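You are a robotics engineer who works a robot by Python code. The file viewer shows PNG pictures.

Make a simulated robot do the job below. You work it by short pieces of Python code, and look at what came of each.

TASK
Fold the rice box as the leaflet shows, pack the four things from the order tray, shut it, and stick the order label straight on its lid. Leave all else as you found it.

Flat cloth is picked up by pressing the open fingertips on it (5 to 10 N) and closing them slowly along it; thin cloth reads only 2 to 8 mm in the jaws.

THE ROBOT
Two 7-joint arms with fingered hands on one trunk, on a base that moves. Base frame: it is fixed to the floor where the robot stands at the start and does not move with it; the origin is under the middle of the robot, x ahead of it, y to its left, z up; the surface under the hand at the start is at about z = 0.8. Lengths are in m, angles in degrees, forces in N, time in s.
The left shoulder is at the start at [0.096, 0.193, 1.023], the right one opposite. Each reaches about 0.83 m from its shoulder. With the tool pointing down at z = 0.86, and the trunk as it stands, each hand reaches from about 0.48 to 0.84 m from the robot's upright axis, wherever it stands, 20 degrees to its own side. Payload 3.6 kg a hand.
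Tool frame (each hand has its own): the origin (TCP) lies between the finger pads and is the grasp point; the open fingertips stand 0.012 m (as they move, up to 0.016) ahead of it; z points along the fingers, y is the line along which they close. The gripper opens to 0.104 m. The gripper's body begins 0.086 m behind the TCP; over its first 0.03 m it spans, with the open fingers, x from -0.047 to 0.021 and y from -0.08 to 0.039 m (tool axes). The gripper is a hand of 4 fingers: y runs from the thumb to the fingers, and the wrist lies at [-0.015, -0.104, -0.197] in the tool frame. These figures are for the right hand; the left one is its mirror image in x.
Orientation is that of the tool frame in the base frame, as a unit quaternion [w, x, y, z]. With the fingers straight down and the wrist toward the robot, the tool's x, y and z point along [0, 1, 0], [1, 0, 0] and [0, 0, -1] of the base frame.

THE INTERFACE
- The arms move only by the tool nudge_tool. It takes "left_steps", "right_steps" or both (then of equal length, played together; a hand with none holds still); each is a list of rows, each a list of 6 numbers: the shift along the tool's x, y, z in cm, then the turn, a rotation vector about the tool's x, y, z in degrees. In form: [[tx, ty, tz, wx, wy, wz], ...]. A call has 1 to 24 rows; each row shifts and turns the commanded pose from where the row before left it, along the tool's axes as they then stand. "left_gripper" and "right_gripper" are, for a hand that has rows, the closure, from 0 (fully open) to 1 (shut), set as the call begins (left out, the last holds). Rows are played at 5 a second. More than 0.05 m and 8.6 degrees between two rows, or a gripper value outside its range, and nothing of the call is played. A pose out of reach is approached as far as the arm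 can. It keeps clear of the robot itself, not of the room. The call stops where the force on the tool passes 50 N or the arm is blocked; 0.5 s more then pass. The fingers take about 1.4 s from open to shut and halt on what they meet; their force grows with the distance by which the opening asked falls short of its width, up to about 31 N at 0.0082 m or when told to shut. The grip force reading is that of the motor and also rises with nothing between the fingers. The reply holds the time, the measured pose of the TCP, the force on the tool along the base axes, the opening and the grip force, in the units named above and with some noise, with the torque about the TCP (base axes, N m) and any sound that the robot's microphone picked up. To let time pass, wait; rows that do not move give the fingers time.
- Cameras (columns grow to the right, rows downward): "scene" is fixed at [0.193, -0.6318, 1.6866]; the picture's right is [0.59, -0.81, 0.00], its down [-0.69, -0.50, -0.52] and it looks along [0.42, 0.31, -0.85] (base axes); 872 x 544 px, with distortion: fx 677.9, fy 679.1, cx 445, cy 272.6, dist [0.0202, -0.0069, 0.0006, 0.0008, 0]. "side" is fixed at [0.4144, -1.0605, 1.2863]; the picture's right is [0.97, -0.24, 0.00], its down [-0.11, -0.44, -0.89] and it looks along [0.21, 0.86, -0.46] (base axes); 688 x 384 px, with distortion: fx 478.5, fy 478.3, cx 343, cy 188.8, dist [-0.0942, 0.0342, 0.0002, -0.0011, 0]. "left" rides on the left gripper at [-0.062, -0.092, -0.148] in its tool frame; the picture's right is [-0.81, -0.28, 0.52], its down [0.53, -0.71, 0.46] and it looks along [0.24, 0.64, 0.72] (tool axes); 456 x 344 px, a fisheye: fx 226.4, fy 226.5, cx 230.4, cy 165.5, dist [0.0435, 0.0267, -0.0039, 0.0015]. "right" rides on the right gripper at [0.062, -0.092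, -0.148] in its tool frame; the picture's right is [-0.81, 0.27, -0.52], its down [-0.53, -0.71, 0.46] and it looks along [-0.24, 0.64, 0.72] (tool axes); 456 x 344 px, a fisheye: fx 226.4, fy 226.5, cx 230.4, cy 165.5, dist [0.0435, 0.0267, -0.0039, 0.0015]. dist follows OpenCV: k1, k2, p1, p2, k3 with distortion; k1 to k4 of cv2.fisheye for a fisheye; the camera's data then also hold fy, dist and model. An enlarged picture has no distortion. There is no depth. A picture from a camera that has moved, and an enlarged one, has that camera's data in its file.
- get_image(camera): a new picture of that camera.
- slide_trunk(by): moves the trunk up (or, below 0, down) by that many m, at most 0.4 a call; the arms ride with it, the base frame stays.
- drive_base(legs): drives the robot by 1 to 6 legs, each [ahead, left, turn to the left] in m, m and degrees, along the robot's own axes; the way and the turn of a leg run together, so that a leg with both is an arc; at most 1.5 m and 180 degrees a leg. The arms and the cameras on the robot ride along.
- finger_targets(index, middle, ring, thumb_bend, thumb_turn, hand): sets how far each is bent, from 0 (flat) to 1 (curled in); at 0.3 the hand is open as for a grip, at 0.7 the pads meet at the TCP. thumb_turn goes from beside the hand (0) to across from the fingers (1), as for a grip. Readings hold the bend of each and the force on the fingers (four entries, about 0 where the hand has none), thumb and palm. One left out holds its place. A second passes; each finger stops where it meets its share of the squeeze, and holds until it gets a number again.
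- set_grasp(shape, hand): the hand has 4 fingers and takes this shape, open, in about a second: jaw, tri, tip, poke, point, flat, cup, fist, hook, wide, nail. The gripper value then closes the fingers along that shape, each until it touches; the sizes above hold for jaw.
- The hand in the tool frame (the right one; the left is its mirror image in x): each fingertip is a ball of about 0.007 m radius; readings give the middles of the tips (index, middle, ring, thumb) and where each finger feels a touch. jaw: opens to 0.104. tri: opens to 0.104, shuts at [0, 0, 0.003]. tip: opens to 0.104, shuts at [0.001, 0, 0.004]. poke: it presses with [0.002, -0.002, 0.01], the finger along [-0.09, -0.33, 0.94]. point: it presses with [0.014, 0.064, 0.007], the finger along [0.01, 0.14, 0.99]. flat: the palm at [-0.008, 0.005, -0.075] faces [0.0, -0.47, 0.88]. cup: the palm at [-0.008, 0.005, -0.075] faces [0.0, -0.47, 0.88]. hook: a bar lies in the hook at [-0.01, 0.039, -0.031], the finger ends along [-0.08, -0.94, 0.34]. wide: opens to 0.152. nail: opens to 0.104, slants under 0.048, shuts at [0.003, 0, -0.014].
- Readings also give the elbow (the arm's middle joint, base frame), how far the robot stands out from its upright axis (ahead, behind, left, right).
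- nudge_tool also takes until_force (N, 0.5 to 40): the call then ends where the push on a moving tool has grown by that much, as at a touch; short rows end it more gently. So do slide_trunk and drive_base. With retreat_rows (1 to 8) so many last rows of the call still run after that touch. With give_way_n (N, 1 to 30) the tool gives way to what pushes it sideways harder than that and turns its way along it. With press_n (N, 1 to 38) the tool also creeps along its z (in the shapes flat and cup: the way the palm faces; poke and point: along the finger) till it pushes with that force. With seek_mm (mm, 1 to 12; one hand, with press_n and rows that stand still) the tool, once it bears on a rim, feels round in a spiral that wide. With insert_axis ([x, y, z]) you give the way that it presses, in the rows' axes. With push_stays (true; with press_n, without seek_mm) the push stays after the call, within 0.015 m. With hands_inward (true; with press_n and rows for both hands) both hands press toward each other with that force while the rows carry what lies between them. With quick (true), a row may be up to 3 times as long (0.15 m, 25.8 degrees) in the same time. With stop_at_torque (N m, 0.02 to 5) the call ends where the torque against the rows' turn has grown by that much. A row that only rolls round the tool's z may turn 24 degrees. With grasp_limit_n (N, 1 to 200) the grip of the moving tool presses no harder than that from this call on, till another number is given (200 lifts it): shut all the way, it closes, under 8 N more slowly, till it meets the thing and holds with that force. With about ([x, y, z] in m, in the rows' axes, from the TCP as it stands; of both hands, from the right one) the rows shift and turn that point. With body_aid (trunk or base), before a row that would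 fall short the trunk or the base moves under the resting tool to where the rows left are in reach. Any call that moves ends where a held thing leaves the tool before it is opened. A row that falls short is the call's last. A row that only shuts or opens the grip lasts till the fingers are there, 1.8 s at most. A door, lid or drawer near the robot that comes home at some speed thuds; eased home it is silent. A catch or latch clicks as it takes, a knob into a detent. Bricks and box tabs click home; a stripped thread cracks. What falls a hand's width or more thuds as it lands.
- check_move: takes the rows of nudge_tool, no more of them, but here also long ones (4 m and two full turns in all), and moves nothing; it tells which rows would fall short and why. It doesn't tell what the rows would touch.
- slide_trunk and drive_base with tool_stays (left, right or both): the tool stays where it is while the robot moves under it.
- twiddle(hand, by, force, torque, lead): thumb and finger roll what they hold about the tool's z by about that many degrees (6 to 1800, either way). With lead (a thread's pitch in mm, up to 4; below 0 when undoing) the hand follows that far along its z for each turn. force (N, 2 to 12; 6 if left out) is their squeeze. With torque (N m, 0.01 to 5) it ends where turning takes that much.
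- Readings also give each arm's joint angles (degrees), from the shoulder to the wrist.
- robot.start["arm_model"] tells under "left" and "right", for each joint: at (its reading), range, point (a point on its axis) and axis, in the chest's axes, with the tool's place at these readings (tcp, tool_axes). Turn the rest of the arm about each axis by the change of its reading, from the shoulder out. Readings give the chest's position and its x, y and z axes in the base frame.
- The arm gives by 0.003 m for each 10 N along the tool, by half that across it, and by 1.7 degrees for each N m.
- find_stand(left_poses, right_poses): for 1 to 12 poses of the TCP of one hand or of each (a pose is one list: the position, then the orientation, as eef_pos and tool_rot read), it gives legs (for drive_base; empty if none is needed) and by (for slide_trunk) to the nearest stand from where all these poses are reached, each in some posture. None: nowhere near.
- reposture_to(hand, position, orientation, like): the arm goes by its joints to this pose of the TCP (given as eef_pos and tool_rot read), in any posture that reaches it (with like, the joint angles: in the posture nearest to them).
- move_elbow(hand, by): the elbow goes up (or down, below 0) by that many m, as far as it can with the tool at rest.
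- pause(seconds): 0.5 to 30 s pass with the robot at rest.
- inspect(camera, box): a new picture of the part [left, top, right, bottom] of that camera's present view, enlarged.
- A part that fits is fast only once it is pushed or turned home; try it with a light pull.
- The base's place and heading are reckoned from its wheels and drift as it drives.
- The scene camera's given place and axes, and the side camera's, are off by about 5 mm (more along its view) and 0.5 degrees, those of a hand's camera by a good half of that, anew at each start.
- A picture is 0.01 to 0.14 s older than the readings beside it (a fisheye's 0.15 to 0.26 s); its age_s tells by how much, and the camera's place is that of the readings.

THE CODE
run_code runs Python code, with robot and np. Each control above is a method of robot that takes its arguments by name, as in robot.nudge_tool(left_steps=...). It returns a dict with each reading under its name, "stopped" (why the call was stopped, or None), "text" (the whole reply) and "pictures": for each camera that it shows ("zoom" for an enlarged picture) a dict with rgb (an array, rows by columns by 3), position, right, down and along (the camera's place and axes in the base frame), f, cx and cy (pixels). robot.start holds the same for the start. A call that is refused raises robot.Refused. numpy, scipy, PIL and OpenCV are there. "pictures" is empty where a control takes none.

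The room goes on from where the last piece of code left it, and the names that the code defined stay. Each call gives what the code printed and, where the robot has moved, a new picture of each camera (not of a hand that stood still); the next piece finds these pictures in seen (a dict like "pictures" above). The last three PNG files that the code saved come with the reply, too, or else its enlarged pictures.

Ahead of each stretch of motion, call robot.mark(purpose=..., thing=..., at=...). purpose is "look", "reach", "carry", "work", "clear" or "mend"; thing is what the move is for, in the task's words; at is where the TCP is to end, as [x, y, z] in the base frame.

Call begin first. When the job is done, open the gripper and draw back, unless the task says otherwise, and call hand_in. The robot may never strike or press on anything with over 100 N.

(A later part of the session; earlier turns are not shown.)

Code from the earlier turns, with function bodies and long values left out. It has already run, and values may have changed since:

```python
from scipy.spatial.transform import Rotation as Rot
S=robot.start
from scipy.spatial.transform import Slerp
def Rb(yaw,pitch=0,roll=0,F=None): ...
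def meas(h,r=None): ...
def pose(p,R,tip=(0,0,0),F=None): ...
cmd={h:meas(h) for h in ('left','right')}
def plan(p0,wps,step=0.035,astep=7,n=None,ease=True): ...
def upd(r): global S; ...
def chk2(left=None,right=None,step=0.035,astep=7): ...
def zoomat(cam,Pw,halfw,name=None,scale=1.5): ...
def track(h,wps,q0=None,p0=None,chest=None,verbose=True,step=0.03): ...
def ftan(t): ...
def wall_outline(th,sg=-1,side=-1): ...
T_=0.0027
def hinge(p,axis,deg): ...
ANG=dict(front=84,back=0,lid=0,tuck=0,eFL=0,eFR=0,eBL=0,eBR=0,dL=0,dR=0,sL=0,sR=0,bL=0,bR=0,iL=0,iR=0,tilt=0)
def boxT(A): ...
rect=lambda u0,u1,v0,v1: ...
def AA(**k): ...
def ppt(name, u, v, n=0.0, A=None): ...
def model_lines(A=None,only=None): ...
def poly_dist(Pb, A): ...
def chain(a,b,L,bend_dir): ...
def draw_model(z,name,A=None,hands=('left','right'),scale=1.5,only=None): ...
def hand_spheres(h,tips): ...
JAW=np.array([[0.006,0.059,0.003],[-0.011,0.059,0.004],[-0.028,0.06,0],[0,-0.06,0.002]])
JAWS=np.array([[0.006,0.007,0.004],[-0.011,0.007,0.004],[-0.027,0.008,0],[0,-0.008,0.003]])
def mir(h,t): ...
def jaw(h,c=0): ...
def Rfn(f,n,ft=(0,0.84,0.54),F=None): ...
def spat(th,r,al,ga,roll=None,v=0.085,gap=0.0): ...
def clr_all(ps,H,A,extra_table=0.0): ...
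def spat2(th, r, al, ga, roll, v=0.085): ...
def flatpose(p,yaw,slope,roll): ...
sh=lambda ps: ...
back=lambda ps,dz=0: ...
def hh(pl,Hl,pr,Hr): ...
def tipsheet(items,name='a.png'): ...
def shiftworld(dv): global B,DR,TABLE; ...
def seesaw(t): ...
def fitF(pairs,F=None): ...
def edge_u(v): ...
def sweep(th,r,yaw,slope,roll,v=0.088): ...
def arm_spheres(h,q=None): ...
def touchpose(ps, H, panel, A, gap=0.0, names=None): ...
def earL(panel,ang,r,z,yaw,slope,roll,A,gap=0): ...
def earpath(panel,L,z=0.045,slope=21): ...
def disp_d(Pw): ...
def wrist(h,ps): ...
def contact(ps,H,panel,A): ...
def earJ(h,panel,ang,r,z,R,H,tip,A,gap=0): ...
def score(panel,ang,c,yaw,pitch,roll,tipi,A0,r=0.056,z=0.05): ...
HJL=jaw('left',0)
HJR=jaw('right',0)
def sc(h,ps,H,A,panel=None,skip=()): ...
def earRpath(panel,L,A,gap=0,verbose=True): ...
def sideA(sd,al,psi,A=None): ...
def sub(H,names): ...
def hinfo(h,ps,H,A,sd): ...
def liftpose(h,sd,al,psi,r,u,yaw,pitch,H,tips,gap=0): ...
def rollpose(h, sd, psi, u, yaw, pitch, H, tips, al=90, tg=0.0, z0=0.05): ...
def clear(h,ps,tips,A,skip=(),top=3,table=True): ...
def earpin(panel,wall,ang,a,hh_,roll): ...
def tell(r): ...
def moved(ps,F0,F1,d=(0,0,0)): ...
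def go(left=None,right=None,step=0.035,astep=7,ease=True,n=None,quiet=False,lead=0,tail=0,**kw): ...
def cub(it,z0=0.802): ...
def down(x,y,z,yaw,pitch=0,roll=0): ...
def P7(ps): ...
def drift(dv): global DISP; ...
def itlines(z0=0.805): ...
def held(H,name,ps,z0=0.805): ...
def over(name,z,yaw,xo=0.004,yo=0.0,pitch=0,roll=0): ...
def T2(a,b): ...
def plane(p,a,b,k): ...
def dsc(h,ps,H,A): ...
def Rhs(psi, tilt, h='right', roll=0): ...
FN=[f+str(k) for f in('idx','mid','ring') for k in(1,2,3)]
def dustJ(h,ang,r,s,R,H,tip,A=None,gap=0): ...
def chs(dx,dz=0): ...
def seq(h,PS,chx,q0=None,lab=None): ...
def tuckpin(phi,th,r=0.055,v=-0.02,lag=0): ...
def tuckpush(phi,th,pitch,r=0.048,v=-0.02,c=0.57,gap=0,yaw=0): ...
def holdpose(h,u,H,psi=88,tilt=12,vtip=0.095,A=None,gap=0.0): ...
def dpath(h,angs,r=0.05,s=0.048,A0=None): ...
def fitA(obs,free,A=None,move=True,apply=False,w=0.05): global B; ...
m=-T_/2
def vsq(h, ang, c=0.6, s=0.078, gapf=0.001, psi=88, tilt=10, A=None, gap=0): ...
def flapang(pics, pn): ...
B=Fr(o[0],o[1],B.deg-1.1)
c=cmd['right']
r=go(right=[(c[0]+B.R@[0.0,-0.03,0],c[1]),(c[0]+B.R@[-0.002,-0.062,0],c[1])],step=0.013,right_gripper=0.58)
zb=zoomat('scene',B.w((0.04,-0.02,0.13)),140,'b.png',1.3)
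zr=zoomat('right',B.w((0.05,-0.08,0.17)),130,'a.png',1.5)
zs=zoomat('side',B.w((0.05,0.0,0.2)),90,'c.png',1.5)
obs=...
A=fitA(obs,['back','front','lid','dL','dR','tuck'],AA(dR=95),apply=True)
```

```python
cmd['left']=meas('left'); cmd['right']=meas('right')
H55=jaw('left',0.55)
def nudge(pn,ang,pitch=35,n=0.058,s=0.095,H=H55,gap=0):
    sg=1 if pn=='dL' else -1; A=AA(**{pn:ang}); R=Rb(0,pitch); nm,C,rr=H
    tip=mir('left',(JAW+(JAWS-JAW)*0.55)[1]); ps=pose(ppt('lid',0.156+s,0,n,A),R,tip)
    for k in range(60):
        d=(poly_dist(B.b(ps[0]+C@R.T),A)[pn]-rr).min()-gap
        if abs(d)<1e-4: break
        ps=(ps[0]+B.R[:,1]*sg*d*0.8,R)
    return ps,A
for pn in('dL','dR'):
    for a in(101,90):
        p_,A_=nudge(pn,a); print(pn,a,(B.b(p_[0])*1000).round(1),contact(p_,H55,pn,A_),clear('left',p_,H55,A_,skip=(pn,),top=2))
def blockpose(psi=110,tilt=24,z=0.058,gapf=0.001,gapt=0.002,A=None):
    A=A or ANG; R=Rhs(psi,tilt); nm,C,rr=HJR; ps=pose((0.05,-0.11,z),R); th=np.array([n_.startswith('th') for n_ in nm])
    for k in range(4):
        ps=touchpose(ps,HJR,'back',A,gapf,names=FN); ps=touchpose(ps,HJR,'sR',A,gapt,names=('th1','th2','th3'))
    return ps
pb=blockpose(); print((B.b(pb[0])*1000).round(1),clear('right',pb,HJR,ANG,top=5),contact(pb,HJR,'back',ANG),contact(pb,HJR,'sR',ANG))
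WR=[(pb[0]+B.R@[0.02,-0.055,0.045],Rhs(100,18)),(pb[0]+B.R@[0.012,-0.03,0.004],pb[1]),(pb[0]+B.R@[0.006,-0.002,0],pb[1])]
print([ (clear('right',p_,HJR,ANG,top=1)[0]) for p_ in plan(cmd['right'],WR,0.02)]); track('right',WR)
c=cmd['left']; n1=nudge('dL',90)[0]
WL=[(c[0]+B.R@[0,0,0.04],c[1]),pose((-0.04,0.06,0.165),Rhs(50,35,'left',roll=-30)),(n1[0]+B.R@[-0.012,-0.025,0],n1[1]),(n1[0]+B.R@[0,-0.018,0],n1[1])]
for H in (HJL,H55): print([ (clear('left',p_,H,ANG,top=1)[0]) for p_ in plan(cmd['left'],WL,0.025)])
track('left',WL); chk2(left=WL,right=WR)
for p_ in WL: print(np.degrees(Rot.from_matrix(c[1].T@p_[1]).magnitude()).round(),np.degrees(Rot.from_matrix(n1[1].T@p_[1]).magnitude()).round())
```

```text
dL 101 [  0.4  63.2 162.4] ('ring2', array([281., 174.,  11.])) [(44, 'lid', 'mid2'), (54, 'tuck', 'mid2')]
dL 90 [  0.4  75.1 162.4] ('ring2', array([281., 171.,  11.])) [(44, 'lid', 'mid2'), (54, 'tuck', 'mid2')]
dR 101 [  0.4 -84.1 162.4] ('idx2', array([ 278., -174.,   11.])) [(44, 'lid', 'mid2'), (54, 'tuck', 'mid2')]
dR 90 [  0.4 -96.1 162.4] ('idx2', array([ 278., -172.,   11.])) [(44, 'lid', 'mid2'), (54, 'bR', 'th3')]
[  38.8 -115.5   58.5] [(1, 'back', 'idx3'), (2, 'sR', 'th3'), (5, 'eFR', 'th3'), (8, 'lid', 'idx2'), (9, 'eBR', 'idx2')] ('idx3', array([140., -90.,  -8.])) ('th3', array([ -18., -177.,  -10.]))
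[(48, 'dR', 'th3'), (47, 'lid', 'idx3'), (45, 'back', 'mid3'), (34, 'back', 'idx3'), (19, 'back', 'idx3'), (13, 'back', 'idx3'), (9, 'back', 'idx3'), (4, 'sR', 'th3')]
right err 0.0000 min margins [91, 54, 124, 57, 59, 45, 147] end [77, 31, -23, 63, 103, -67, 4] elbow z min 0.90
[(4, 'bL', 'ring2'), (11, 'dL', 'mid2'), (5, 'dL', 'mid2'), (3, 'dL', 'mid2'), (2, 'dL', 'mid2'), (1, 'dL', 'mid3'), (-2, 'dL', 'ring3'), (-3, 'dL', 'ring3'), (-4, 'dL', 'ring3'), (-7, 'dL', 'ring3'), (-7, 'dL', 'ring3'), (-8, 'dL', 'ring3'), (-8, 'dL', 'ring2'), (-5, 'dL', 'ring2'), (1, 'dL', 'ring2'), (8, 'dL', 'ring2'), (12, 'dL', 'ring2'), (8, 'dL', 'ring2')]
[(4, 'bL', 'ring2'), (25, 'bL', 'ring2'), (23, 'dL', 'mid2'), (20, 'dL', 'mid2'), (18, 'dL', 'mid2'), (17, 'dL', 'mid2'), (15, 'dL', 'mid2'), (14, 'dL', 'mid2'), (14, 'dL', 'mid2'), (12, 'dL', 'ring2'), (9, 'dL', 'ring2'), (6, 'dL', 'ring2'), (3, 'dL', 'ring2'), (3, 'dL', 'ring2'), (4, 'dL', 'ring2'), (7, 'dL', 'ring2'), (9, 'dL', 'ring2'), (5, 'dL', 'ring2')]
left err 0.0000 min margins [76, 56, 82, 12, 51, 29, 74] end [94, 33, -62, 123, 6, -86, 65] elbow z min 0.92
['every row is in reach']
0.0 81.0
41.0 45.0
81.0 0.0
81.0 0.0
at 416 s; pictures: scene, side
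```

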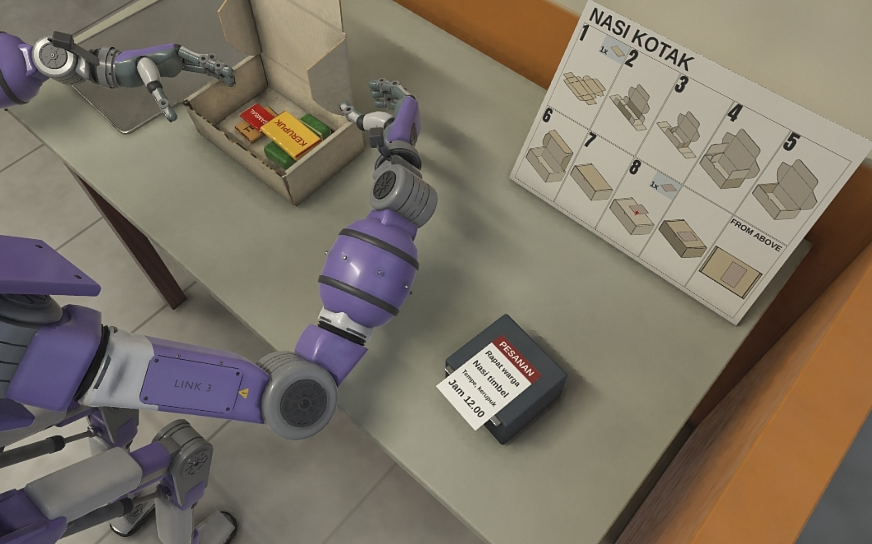

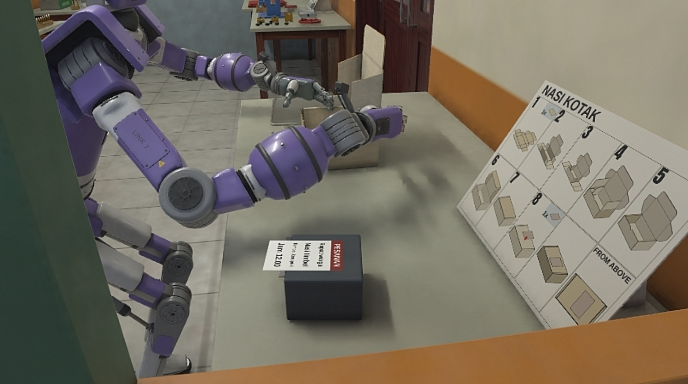

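```python
def nud(pn,a): return nudge(pn,a,pitch=42,n=0.055,s=0.082)
for pn in('dL','dR'):
    for a in(101,90):
        p_,A_=nud(pn,a); print(pn,a,(B.b(p_[0])*1000).round(1),contact(p_,H55,pn,A_),clear('left',p_,H55,A_,skip=(pn,),top=2))
n1=nud('dL',90)[0]; c=cmd['left']
Rm=Slerp([0,1],Rot.from_matrix([c[1],n1[1]]))([0.55]).as_matrix()[0]
WL=[(c[0]+B.R@[-0.004,0,0.042],c[1]),(B.w((-0.06,0.05,0.162)),Rm),(n1[0]+B.R@[-0.02,-0.032,0.01],n1[1]),(n1[0]+B.R@[0,-0.022,0.01],n1[1])]
for H in (HJL,H55): print([ (clear('left',p_,H,ANG,top=1)[0][:2]) for p_ in plan(cmd['left'],WL,0.025)])
pb=blockpose(gapf=0.004,gapt=0.006)
WR=[(pb[0]+B.R@[0.02,-0.05,0.045],Rhs(100,18)),(pb[0]+B.R@[0.012,-0.028,0.004],pb[1]),(pb[0]+B.R@[0.004,-0.001,0],pb[1])]
track('left',WL); chk2(left=WL,right=WR)
robot.mark(purpose='work',thing='dust flaps of the lid',at=[float(v) for v in n1[0]])
r=go(left=WL,right=WR,step=0.025,left_gripper=0.55,right_gripper=0.0); cmd['left']=meas('left')
zb=zoomat('scene',B.w((0.04,-0.02,0.13)),140,'b.png',1.3)
zr=zoomat('right',B.w((0.05,-0.1,0.1)),130,'a.png',1.5)
zl=zoomat('left',B.w((0.04,0.03,0.16)),150,'c.png',1.5)
```

```text
dL 101 [  4.9  61.7 146.1] ('ring2', array([275., 180.,  11.])) [(43, 'lid', 'mid2'), (58, 'iL', 'th3')]
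dL 90 [  4.9  74.6 146.1] ('ring2', array([275., 177.,  11.])) [(43, 'lid', 'mid2'), (49, 'bL', 'th3')]
dR 101 [  4.9 -81.7 146.1] ('idx1', array([ 279., -185.,   11.])) [(43, 'lid', 'mid2'), (44, 'bR', 'th3')]
dR 90 [  4.9 -95.  146.1] ('idx1', array([ 279., -182.,   11.])) [(36, 'bR', 'th3'), (37, 'iR', 'th3')]
[(4, 'bL'), (14, 'dL'), (10, 'dL'), (9, 'dL'), (9, 'dL'), (9, 'dL'), (11, 'dL'), (11, 'dL'), (13, 'dL'), (15, 'dL'), (12, 'dL'), (10, 'dL'), (9, 'dL'), (9, 'dL'), (12, 'dL'), (17, 'dL'), (15, 'dL'), (12, 'dL')]
[(4, 'bL'), (25, 'bL'), (27, 'dL'), (26, 'dL'), (26, 'dL'), (26, 'dL'), (26, 'dL'), (27, 'dL'), (28, 'dL'), (30, 'dL'), (27, 'dL'), (23, 'dL'), (20, 'dL'), (18, 'dL'), (17, 'dL'), (19, 'dL'), (13, 'dL'), (9, 'dL')]
left err 0.0000 min margins [77, 57, 79, 10, 51, 30, 81] end [93, 34, -67, 124, -5, -82, 70] elbow z min 0.95
['every row is in reach']
left tcp(box mm) [  6.6  51.7 146.9] F(box) [ 0.2 -0.6  0.1] open 0.0467 ff [0.1, 0.0, 0.0, 0.0, 0.0, 0.0] q [98, 36, -73, 123, -1, -82, 76]
    tips(box mm) [[32.7, 46.2, 162.7], [32.1, 62.3, 162.9], [30.5, 79.7, 167.0], [-16.7, 51.2, 124.2]]
right tcp(box mm) [  45.5 -120.3   57.4] F(box) [0.4 0.  0.6] open 0.0953 ff [0.0, 0.0, 0.0, 0.0, 0.0, 0.0] q [76, 30, -21, 63, 102, -69, 3]
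    tips(box mm) [[98.5, -95.7, 61.4], [100.9, -100.8, 45.8], [105.2, -109.6, 32.3], [-10.9, -140.6, 56.7]]
    ["left joints allow a turn about the tool's z of: [80.0, -90.0]", "right joints allow a turn about the tool's z of: [100.0, -40.0]"]
at 424 s; pictures: scene, right, left, side, b.png, a.png, c.png
```

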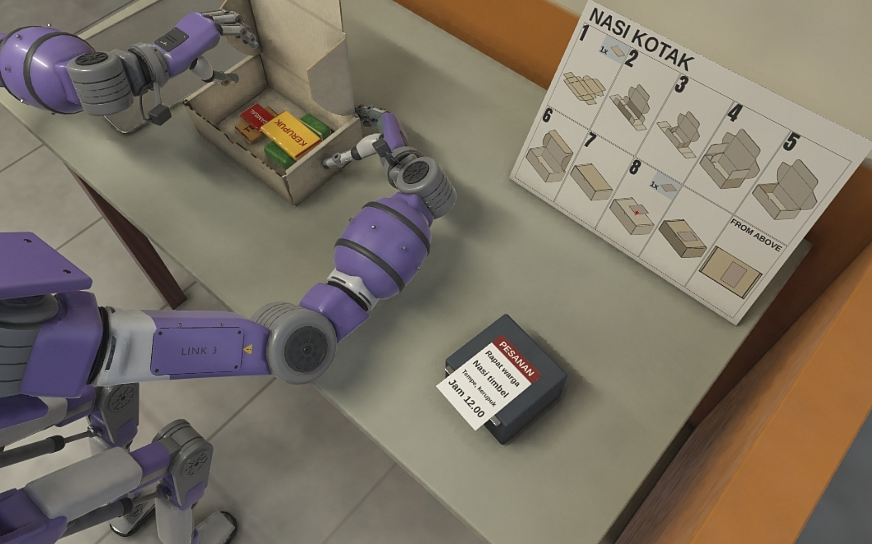

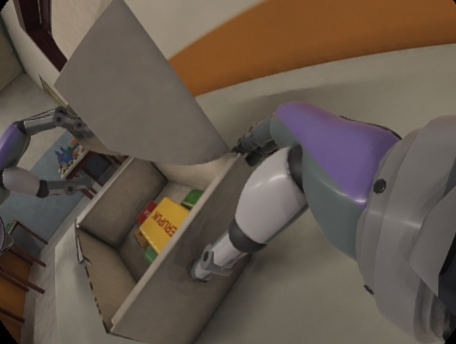

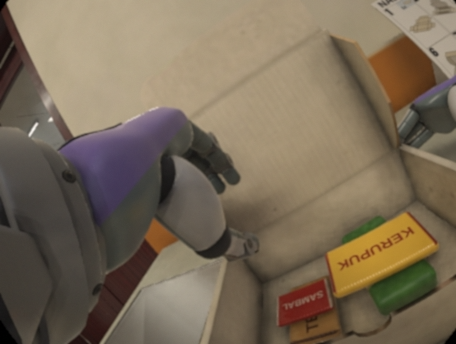

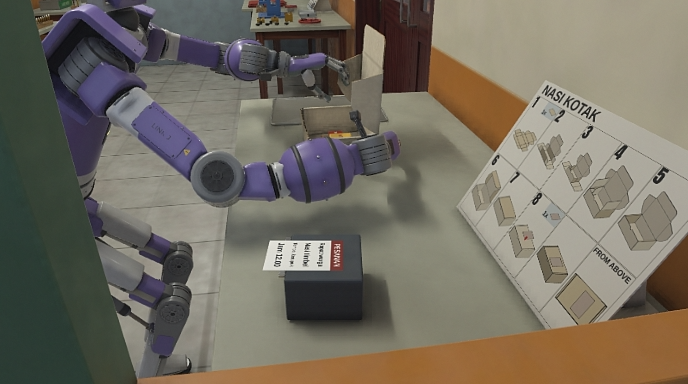

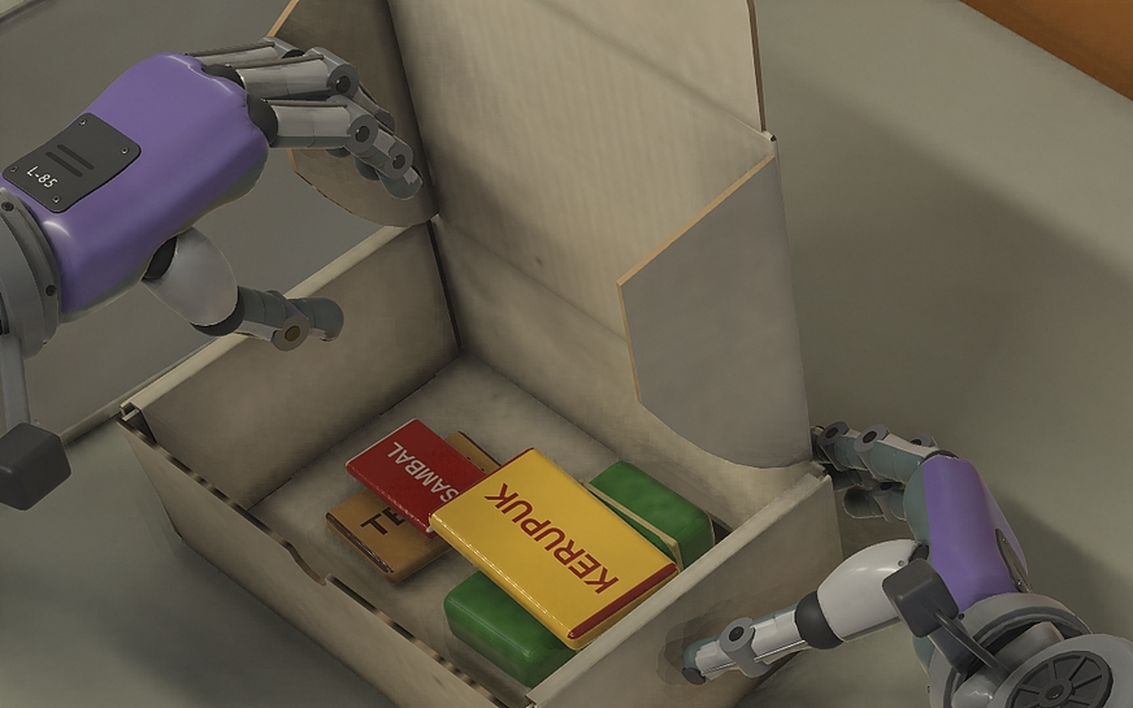

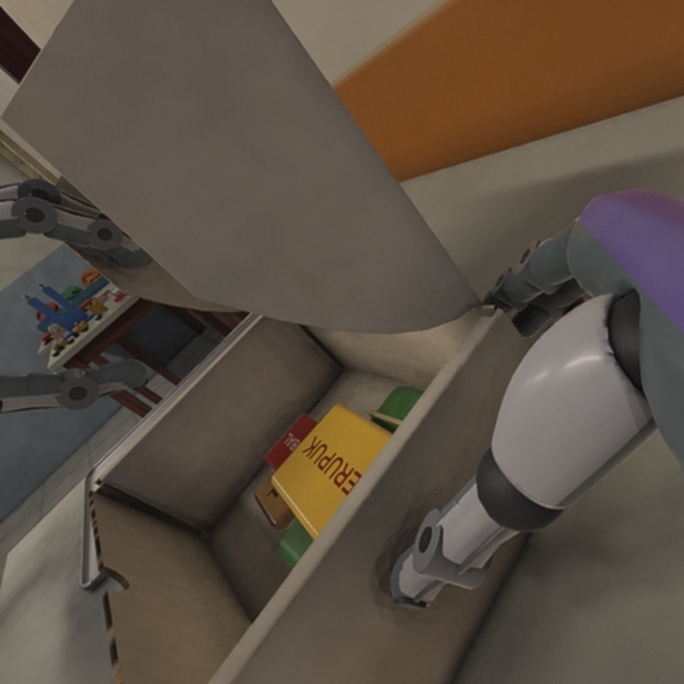

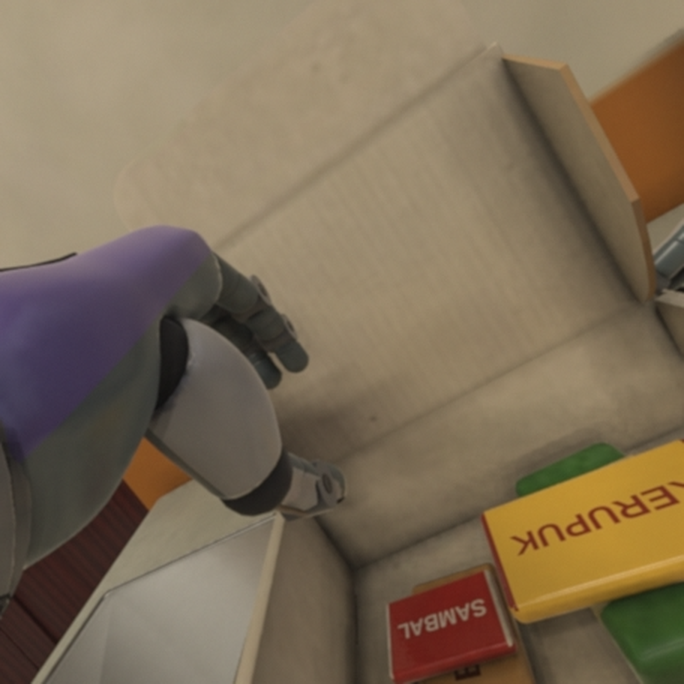

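```python
r=go(left=[nud('dL',91)[0]],n=3,tail=1); tell(r)
zb=zoomat('scene',B.w((0.04,-0.02,0.13)),140,'b.png',1.3); draw_model(zb,'b.png',A=AA(dL=90),scale=1.3,hands=(),only=('lid','dL','dR'))
zs=zoomat('side',B.w((0.05,0.0,0.2)),90,'c.png',1.5)
```

```text
left tcp(box mm) [  3.   73.2 146.5] F(box) [ 0.4 -0.2 -0.5] open 0.0467 ff [0.0, 0.0, 0.1, 0.0, 0.0, 0.0] q [96, 40, -73, 125, -4, -79, 76]
    tips(box mm) [[28.5, 67.6, 163.4], [27.8, 83.7, 163.7], [25.9, 101.0, 167.9], [-19.2, 72.9, 122.8]]
    ["left joints allow a turn about the tool's z of: [80.0, -100.0]"]
[]
at 429 s; pictures: scene, left, side, b.png, c.png
```

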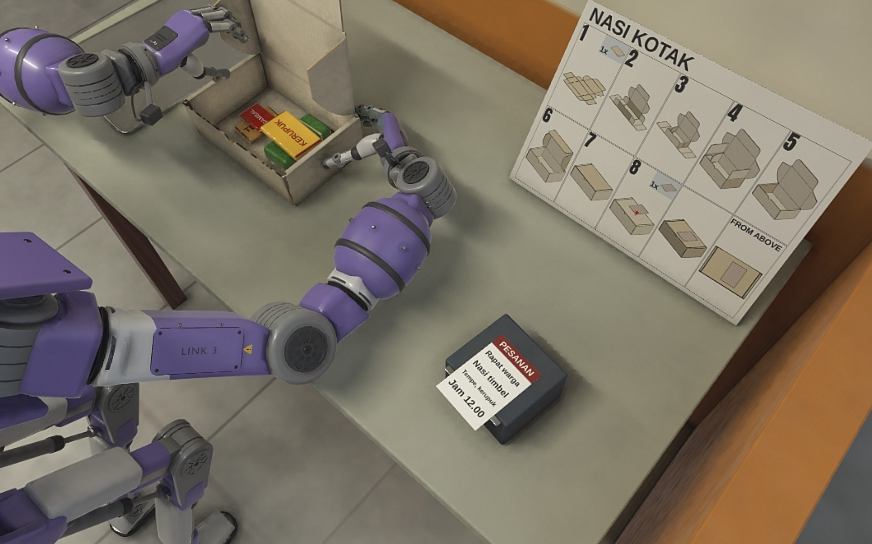

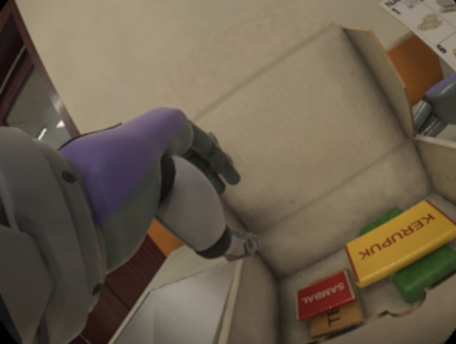

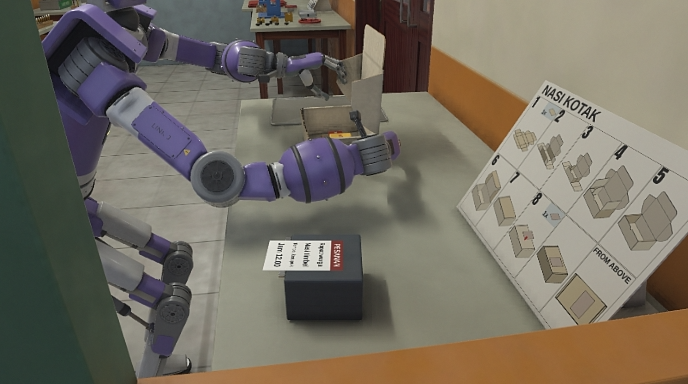

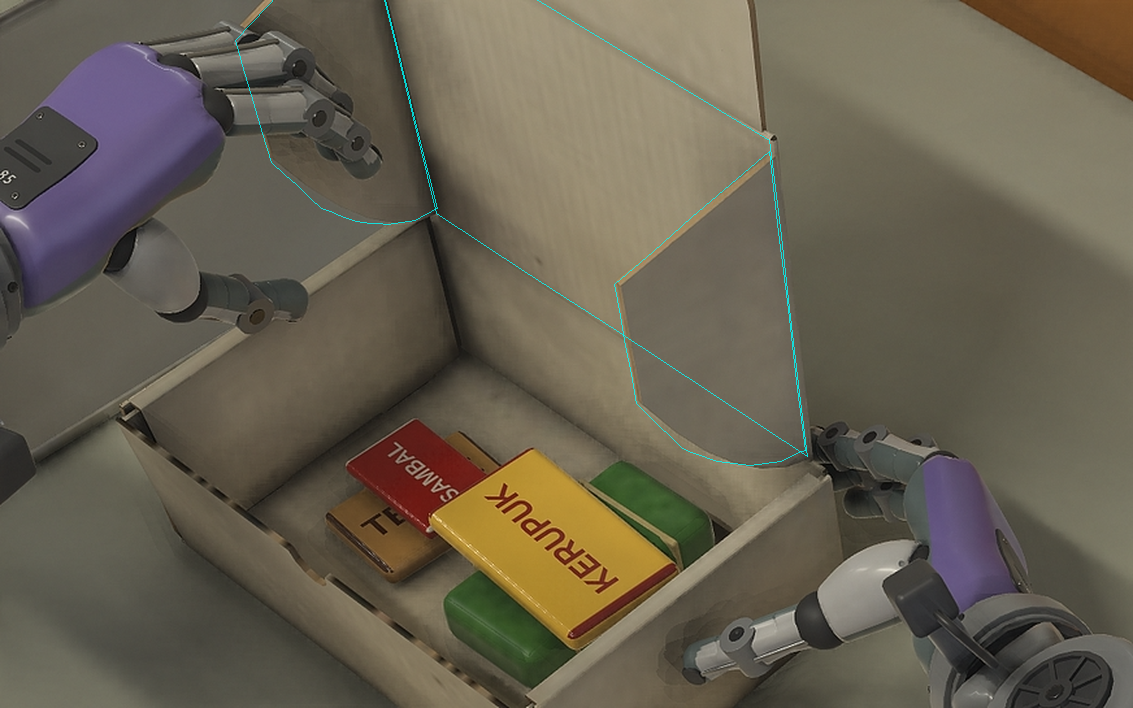

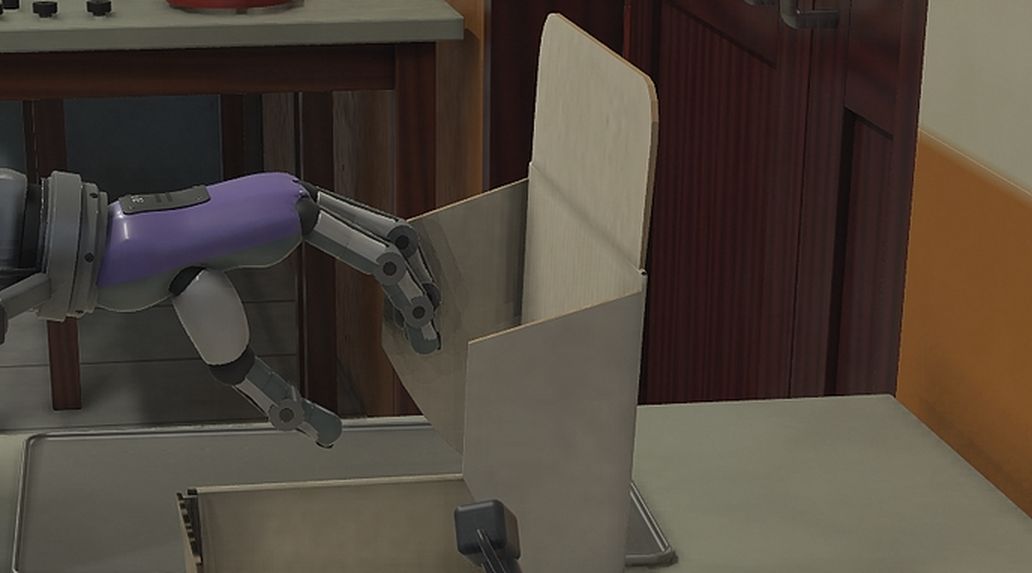

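```python
n2=nud('dR',92)[0]
r=go(left=[(n2[0]+B.R@[0,0.02,0],n2[1])],step=0.035,quiet=True)
r=go(left=[n2],n=3,tail=1); tell(r)
zb=zoomat('scene',B.w((0.04,-0.02,0.13)),140,'b.png',1.3); draw_model(zb,'b.png',A=AA(dL=90,dR=90),scale=1.3,hands=(),only=('lid','dL','dR'))
zs=zoomat('side',B.w((0.05,0.0,0.2)),90,'c.png',1.5)
```

```text
left tcp(box mm) [  4.1 -93.1 145.3] F(box) [ 0.4 -0.2 -0.1] open 0.0467 ff [0.1, 0.1, 0.0, 0.0, 0.0, 0.0] q [100, 9, -79, 108, -10, -92, 77]
    tips(box mm) [[29.6, -98.6, 162.1], [28.9, -82.5, 162.5], [27.0, -65.2, 166.7], [-18.2, -93.3, 121.7]]
    ["left joints allow a turn about the tool's z of: [260.0, -70.0]"]
[]
at 435 s; pictures: scene, left, side, b.png, c.png
```

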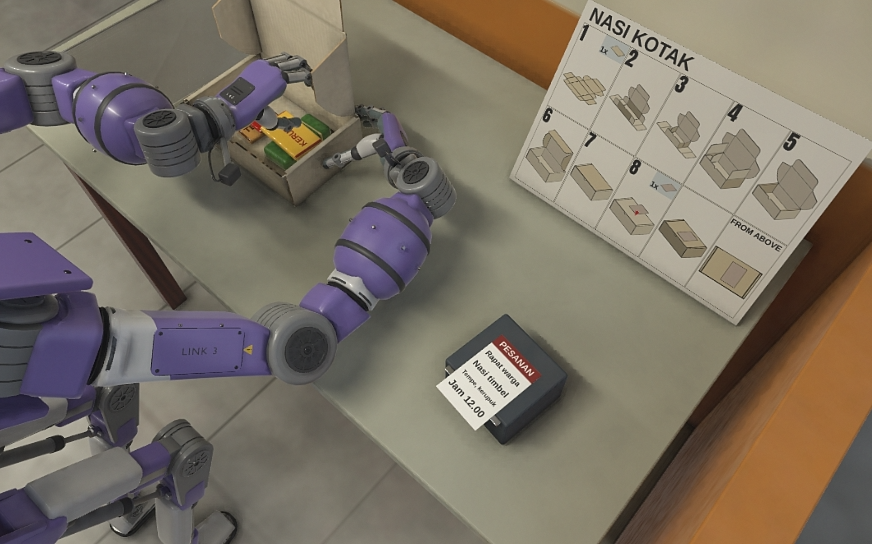

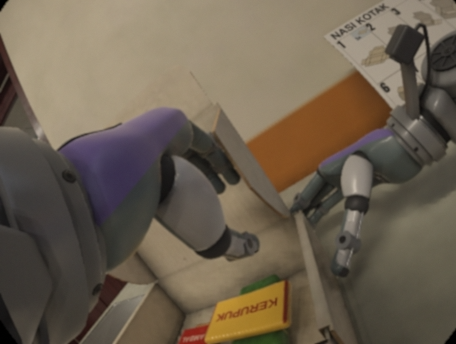

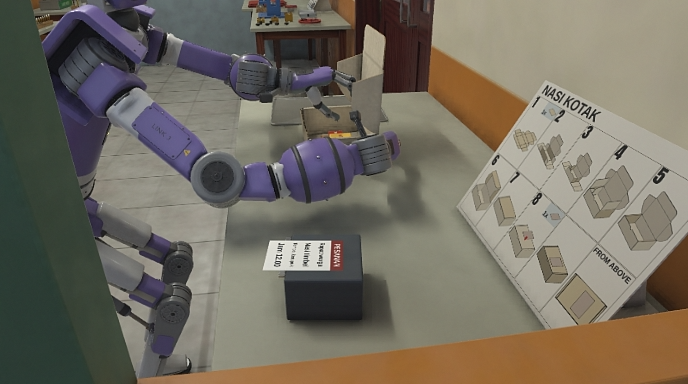

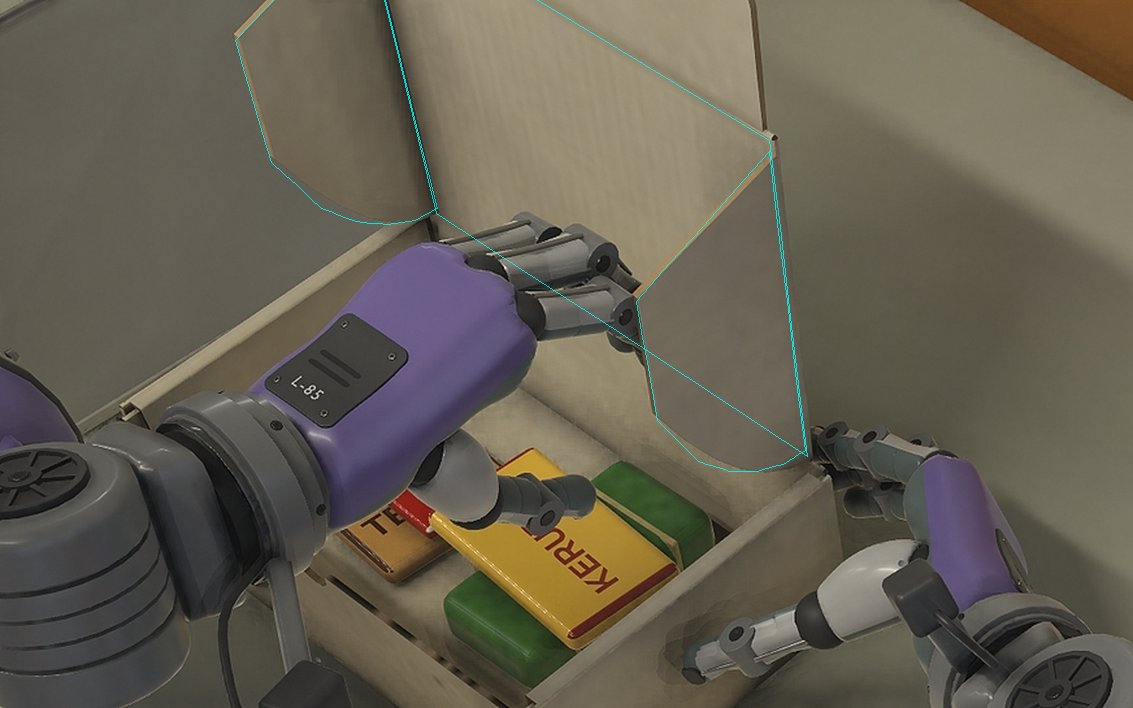

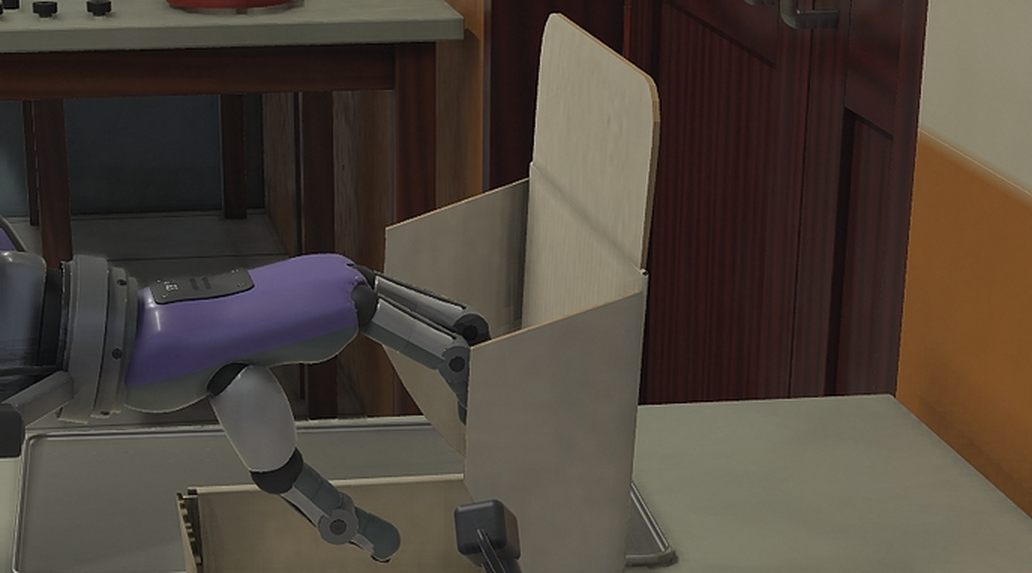

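```python
ANG.update(dL=90.5,dR=91)
VT=-0.012
def tuckpin(phi,th,pitch,r=0.055,v=VT,A=None):
    A=dict(A or ANG); A.update(lid=phi,tuck=th); p=ppt('tuck',0.308+r,v,-T_/2,A)
    return pose(p,Rb(0,pitch),(0,0,0.003)),A
pp,_=tuckpin(ANG['lid'],ANG['tuck'],12); print((B.b(pp[0])*1000).round(1))
W=[pose((0.0,-0.06,0.19),Rb(0,40)),pose((0.015,-0.025,0.275),Rb(0,32)),pose((0.05,VT,0.322),Rb(0,24)),(pp[0]+B.R@[-0.008,0,0.034],Rb(0,17)),pp]
print([ (clear('left',p_,H55,ANG,top=1)[0]) for p_ in plan(cmd['left'],W,0.02)])
track('left',W); chk2(left=W)
TH=[(0,12),(10,24),(20,34),(32,44),(45,53),(58,62),(72,70),(86,78),(100,84)]
FW=[tuckpin(np.interp(t,[0,100],[0,4]),t,p) for t,p in TH]
HS=jaw('left',0.985)
for p_,A in FW: print(A['tuck'],(B.b(p_[0])*1000).round(),clear('left',p_,HS,A,top=3))
Q,E=track('left',W+[p_ for p_,A in FW])
```

```text
[ 91.6 -12.  289.3]
[(7, 'dR', 'idx2'), (18, 'dR', 'idx2'), (29, 'dR', 'idx3'), (39, 'dR', 'idx3'), (44, 'tuck', 'mid2'), (42, 'tuck', 'mid2'), (39, 'tuck', 'mid2'), (36, 'tuck', 'mid2'), (34, 'tuck', 'mid2'), (25, 'tuck', 'mid2'), (21, 'tuck', 'mid3'), (19, 'tuck', 'mid3'), (18, 'tuck', 'mid3'), (19, 'tuck', 'mid3'), (18, 'tuck', 'mid3'), (18, 'tuck', 'idx3'), (21, 'tuck', 'idx3')]
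left err 0.0000 min margins [41, 31, 72, 30, 119, 17, 99] end [129, 8, -63, 70, 45, -87, 49] elbow z min 0.97
['every row is in reach']
0 [ 92. -12. 289.] [(-1, 'tuck', 'ring3'), (45, 'lid', 'th3'), (104, 'dR', 'idx3')]
10 [ 80. -12. 289.] [(-1, 'tuck', 'ring3'), (45, 'lid', 'th3'), (104, 'dR', 'idx3')]
20 [ 69. -12. 287.] [(-1, 'tuck', 'ring3'), (45, 'lid', 'th3'), (104, 'dR', 'idx3')]
32 [ 56. -12. 282.] [(-1, 'tuck', 'idx3'), (45, 'lid', 'th3'), (104, 'dR', 'idx3')]
45 [ 44. -12. 274.] [(-1, 'tuck', 'idx3'), (46, 'lid', 'th3'), (102, 'dR', 'idx3')]
58 [ 34. -12. 263.] [(-1, 'tuck', 'idx3'), (47, 'lid', 'th3'), (99, 'dR', 'idx3')]
72 [ 26. -12. 250.] [(-1, 'tuck', 'mid3'), (47, 'lid', 'mid3'), (95, 'dR', 'idx3')]
86 [ 22. -12. 236.] [(-1, 'tuck', 'mid3'), (46, 'lid', 'mid3'), (91, 'dR', 'idx3')]
100 [ 21. -12. 222.] [(-2, 'tuck', 'th3'), (45, 'lid', 'mid3'), (65, 'front', 'cam')]
left err 0.0000 min margins [41, 32, 64, 28, 104, 17, 79] end [93, 24, -83, 108, -60, -78, 93] elbow z min 0.94
at 437 s; pictures: scene, side
```

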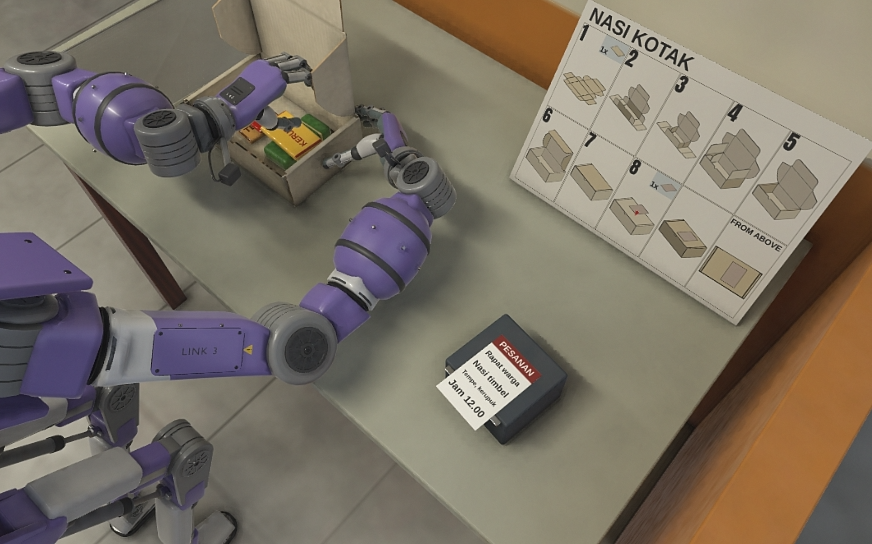

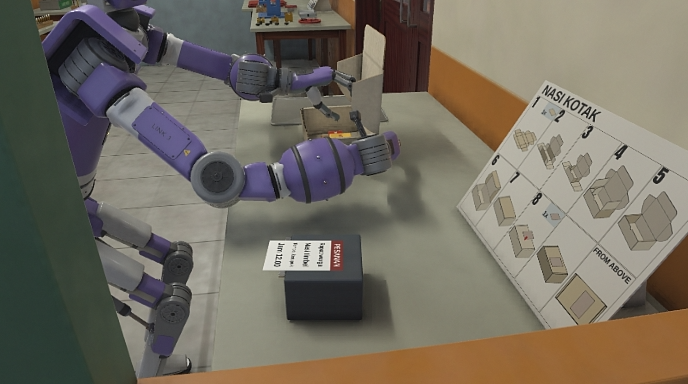

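```python
robot.mark(purpose='reach',thing='tuck flap of the lid',at=[float(v) for v in pp[0]])
r=go(left=W,step=0.03,quiet=True)
zs=zoomat('side',B.w((0.06,0.0,0.25)),90,'a.png',1.2)
cl=clear('left',meas('left'),H55,ANG,top=2); print(cl,S['left_ft_force'],S['left_finger forces'])
if max(S['left_finger forces'])<0.6:
    r=go(left=[cmd['left']],n=1,left_gripper=1.0,grasp_limit_n=12); tell(r)
zs=zoomat('side',B.w((0.06,0.0,0.22)),90,'c.png',1.5)
zl=zoomat('left',B.w((0.09,-0.012,0.27)),120,'b.png',1.2)
```

```text
[(18, 'tuck', 'idx3'), (47, 'lid', 'th3')] [-1.0, -0.2, 0.5] [0.1, 0.1, 0.0, 0.0, 0.0, 0.1]
left tcp(box mm) [ 89.  -13.1 288. ] F(box) [-0.3  0.9 -0.4] open 0.0003 ff [5.0, 3.2, 2.2, 0.0, 10.5, 0.0] q [123, 4, -52, 71, 35, -92, 43]
    tips(box mm) [[94.6, -18.1, 285.7], [96.3, -1.8, 285.8], [96.6, 13.6, 288.8], [82.4, -13.5, 283.0]]
    ["left joints allow a turn about the tool's z of: [70.0, -60.0]"]
['left_touch: [[-0.0046, 0.0014, 0.0021], [0.0114, 0.0016, 0.0011], [0.0269, 0.0009, -0.0005], [0.001, -0.0031, 0.0044]]']
at 444 s; pictures: scene, left, side, a.png, c.png, b.png
```

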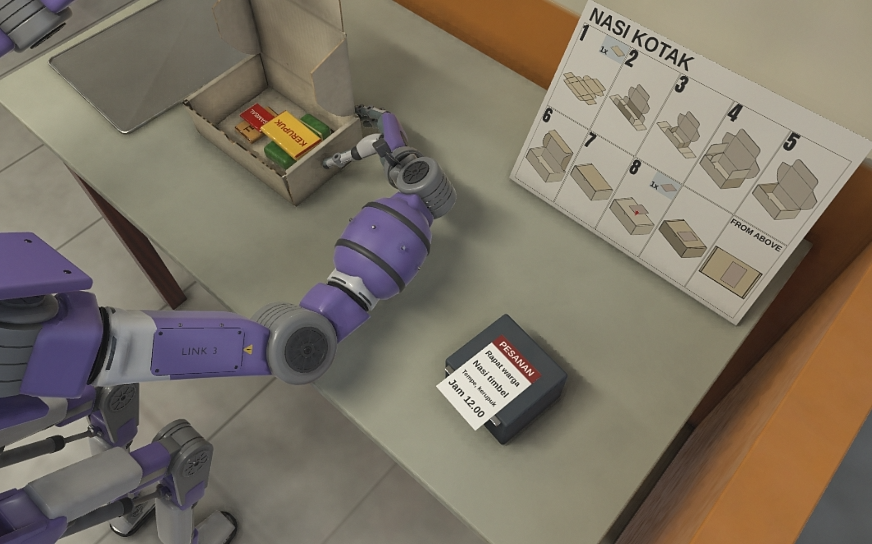

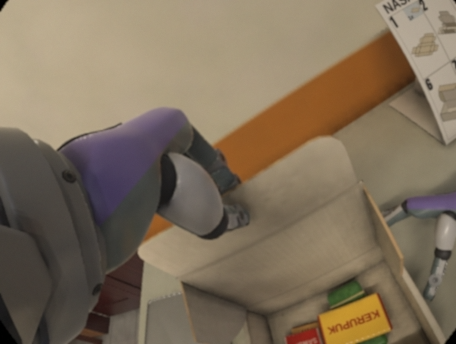

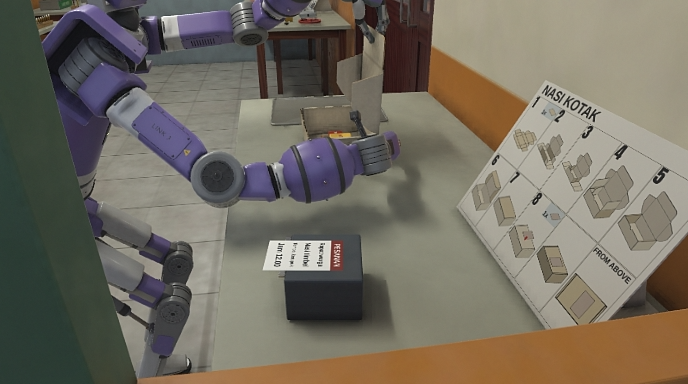

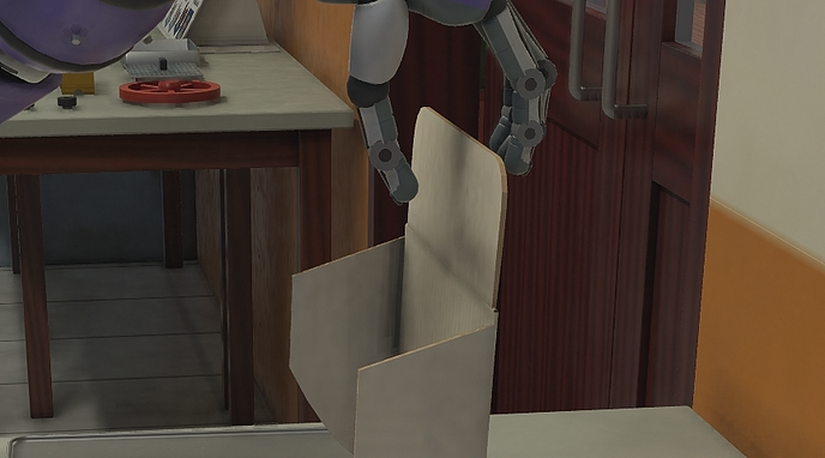

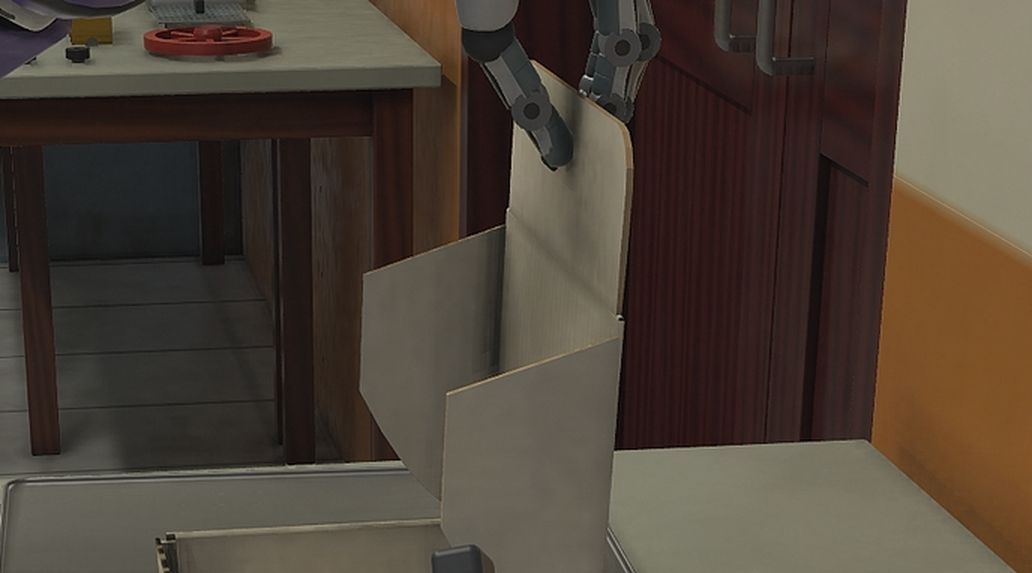

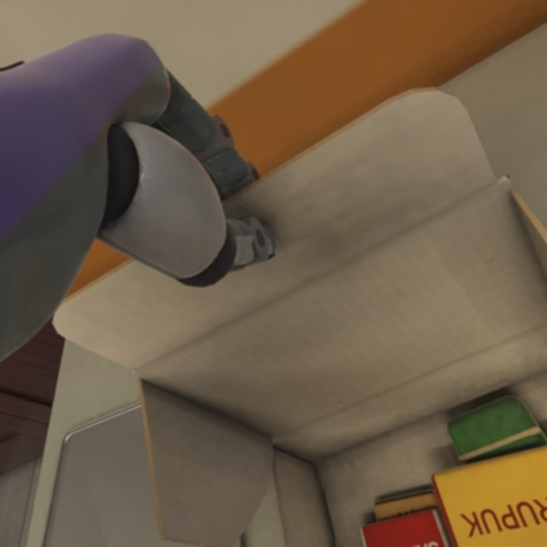

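```python
TH=[(3,20),(10,29),(20,38),(32,47),(45,55),(58,63),(72,71),(86,78),(100,84)]
FW=[tuckpin(np.interp(t,[0,100],[0,4]),t,p) for t,p in TH]
robot.mark(purpose='work',thing='tuck flap of the lid',at=[float(v) for v in FW[-1][0][0]])
r=go(left=[p_ for p_,A in FW[:5]],step=0.012,astep=5); tell(r)
zs=zoomat('side',B.w((0.05,0.0,0.2)),90,'c.png',1.5); draw_model(zs,'c.png',A=FW[4][1],hands=(),scale=1.5,only=('tuck','lid','dL','dR'))
zb=zoomat('scene',B.w((0.04,-0.02,0.13)),140,'b.png',1.3); draw_model(zb,'b.png',A=FW[4][1],scale=1.3,hands=(),only=('lid','dL','dR','tuck','front','sR'))
```

```text
left tcp(box mm) [ 39.4 -12.8 279.7] F(box) [-1.9  0.3 10.8] open 0.0011 ff [7.6, 3.6, 4.8, 0.1, 12.8, 0.0] q [105, 20, -67, 114, -9, -84, 68]
    tips(box mm) [[46.5, -19.4, 283.5], [46.3, -1.5, 283.1], [43.4, 14.5, 285.4], [37.0, -12.4, 272.5]]
    ["left joints allow a turn about the tool's z of: [260.0, -90.0]"]
['left_touch: [[-0.0061, 0.0115, -0.0159], [0.0112, 0.002, 0.0016], [0.0281, 0.0027, -0.0019], [-0.0003, -0.0025, 0.0035]]']
at 448 s; pictures: scene, left, side, c.png, b.png
```

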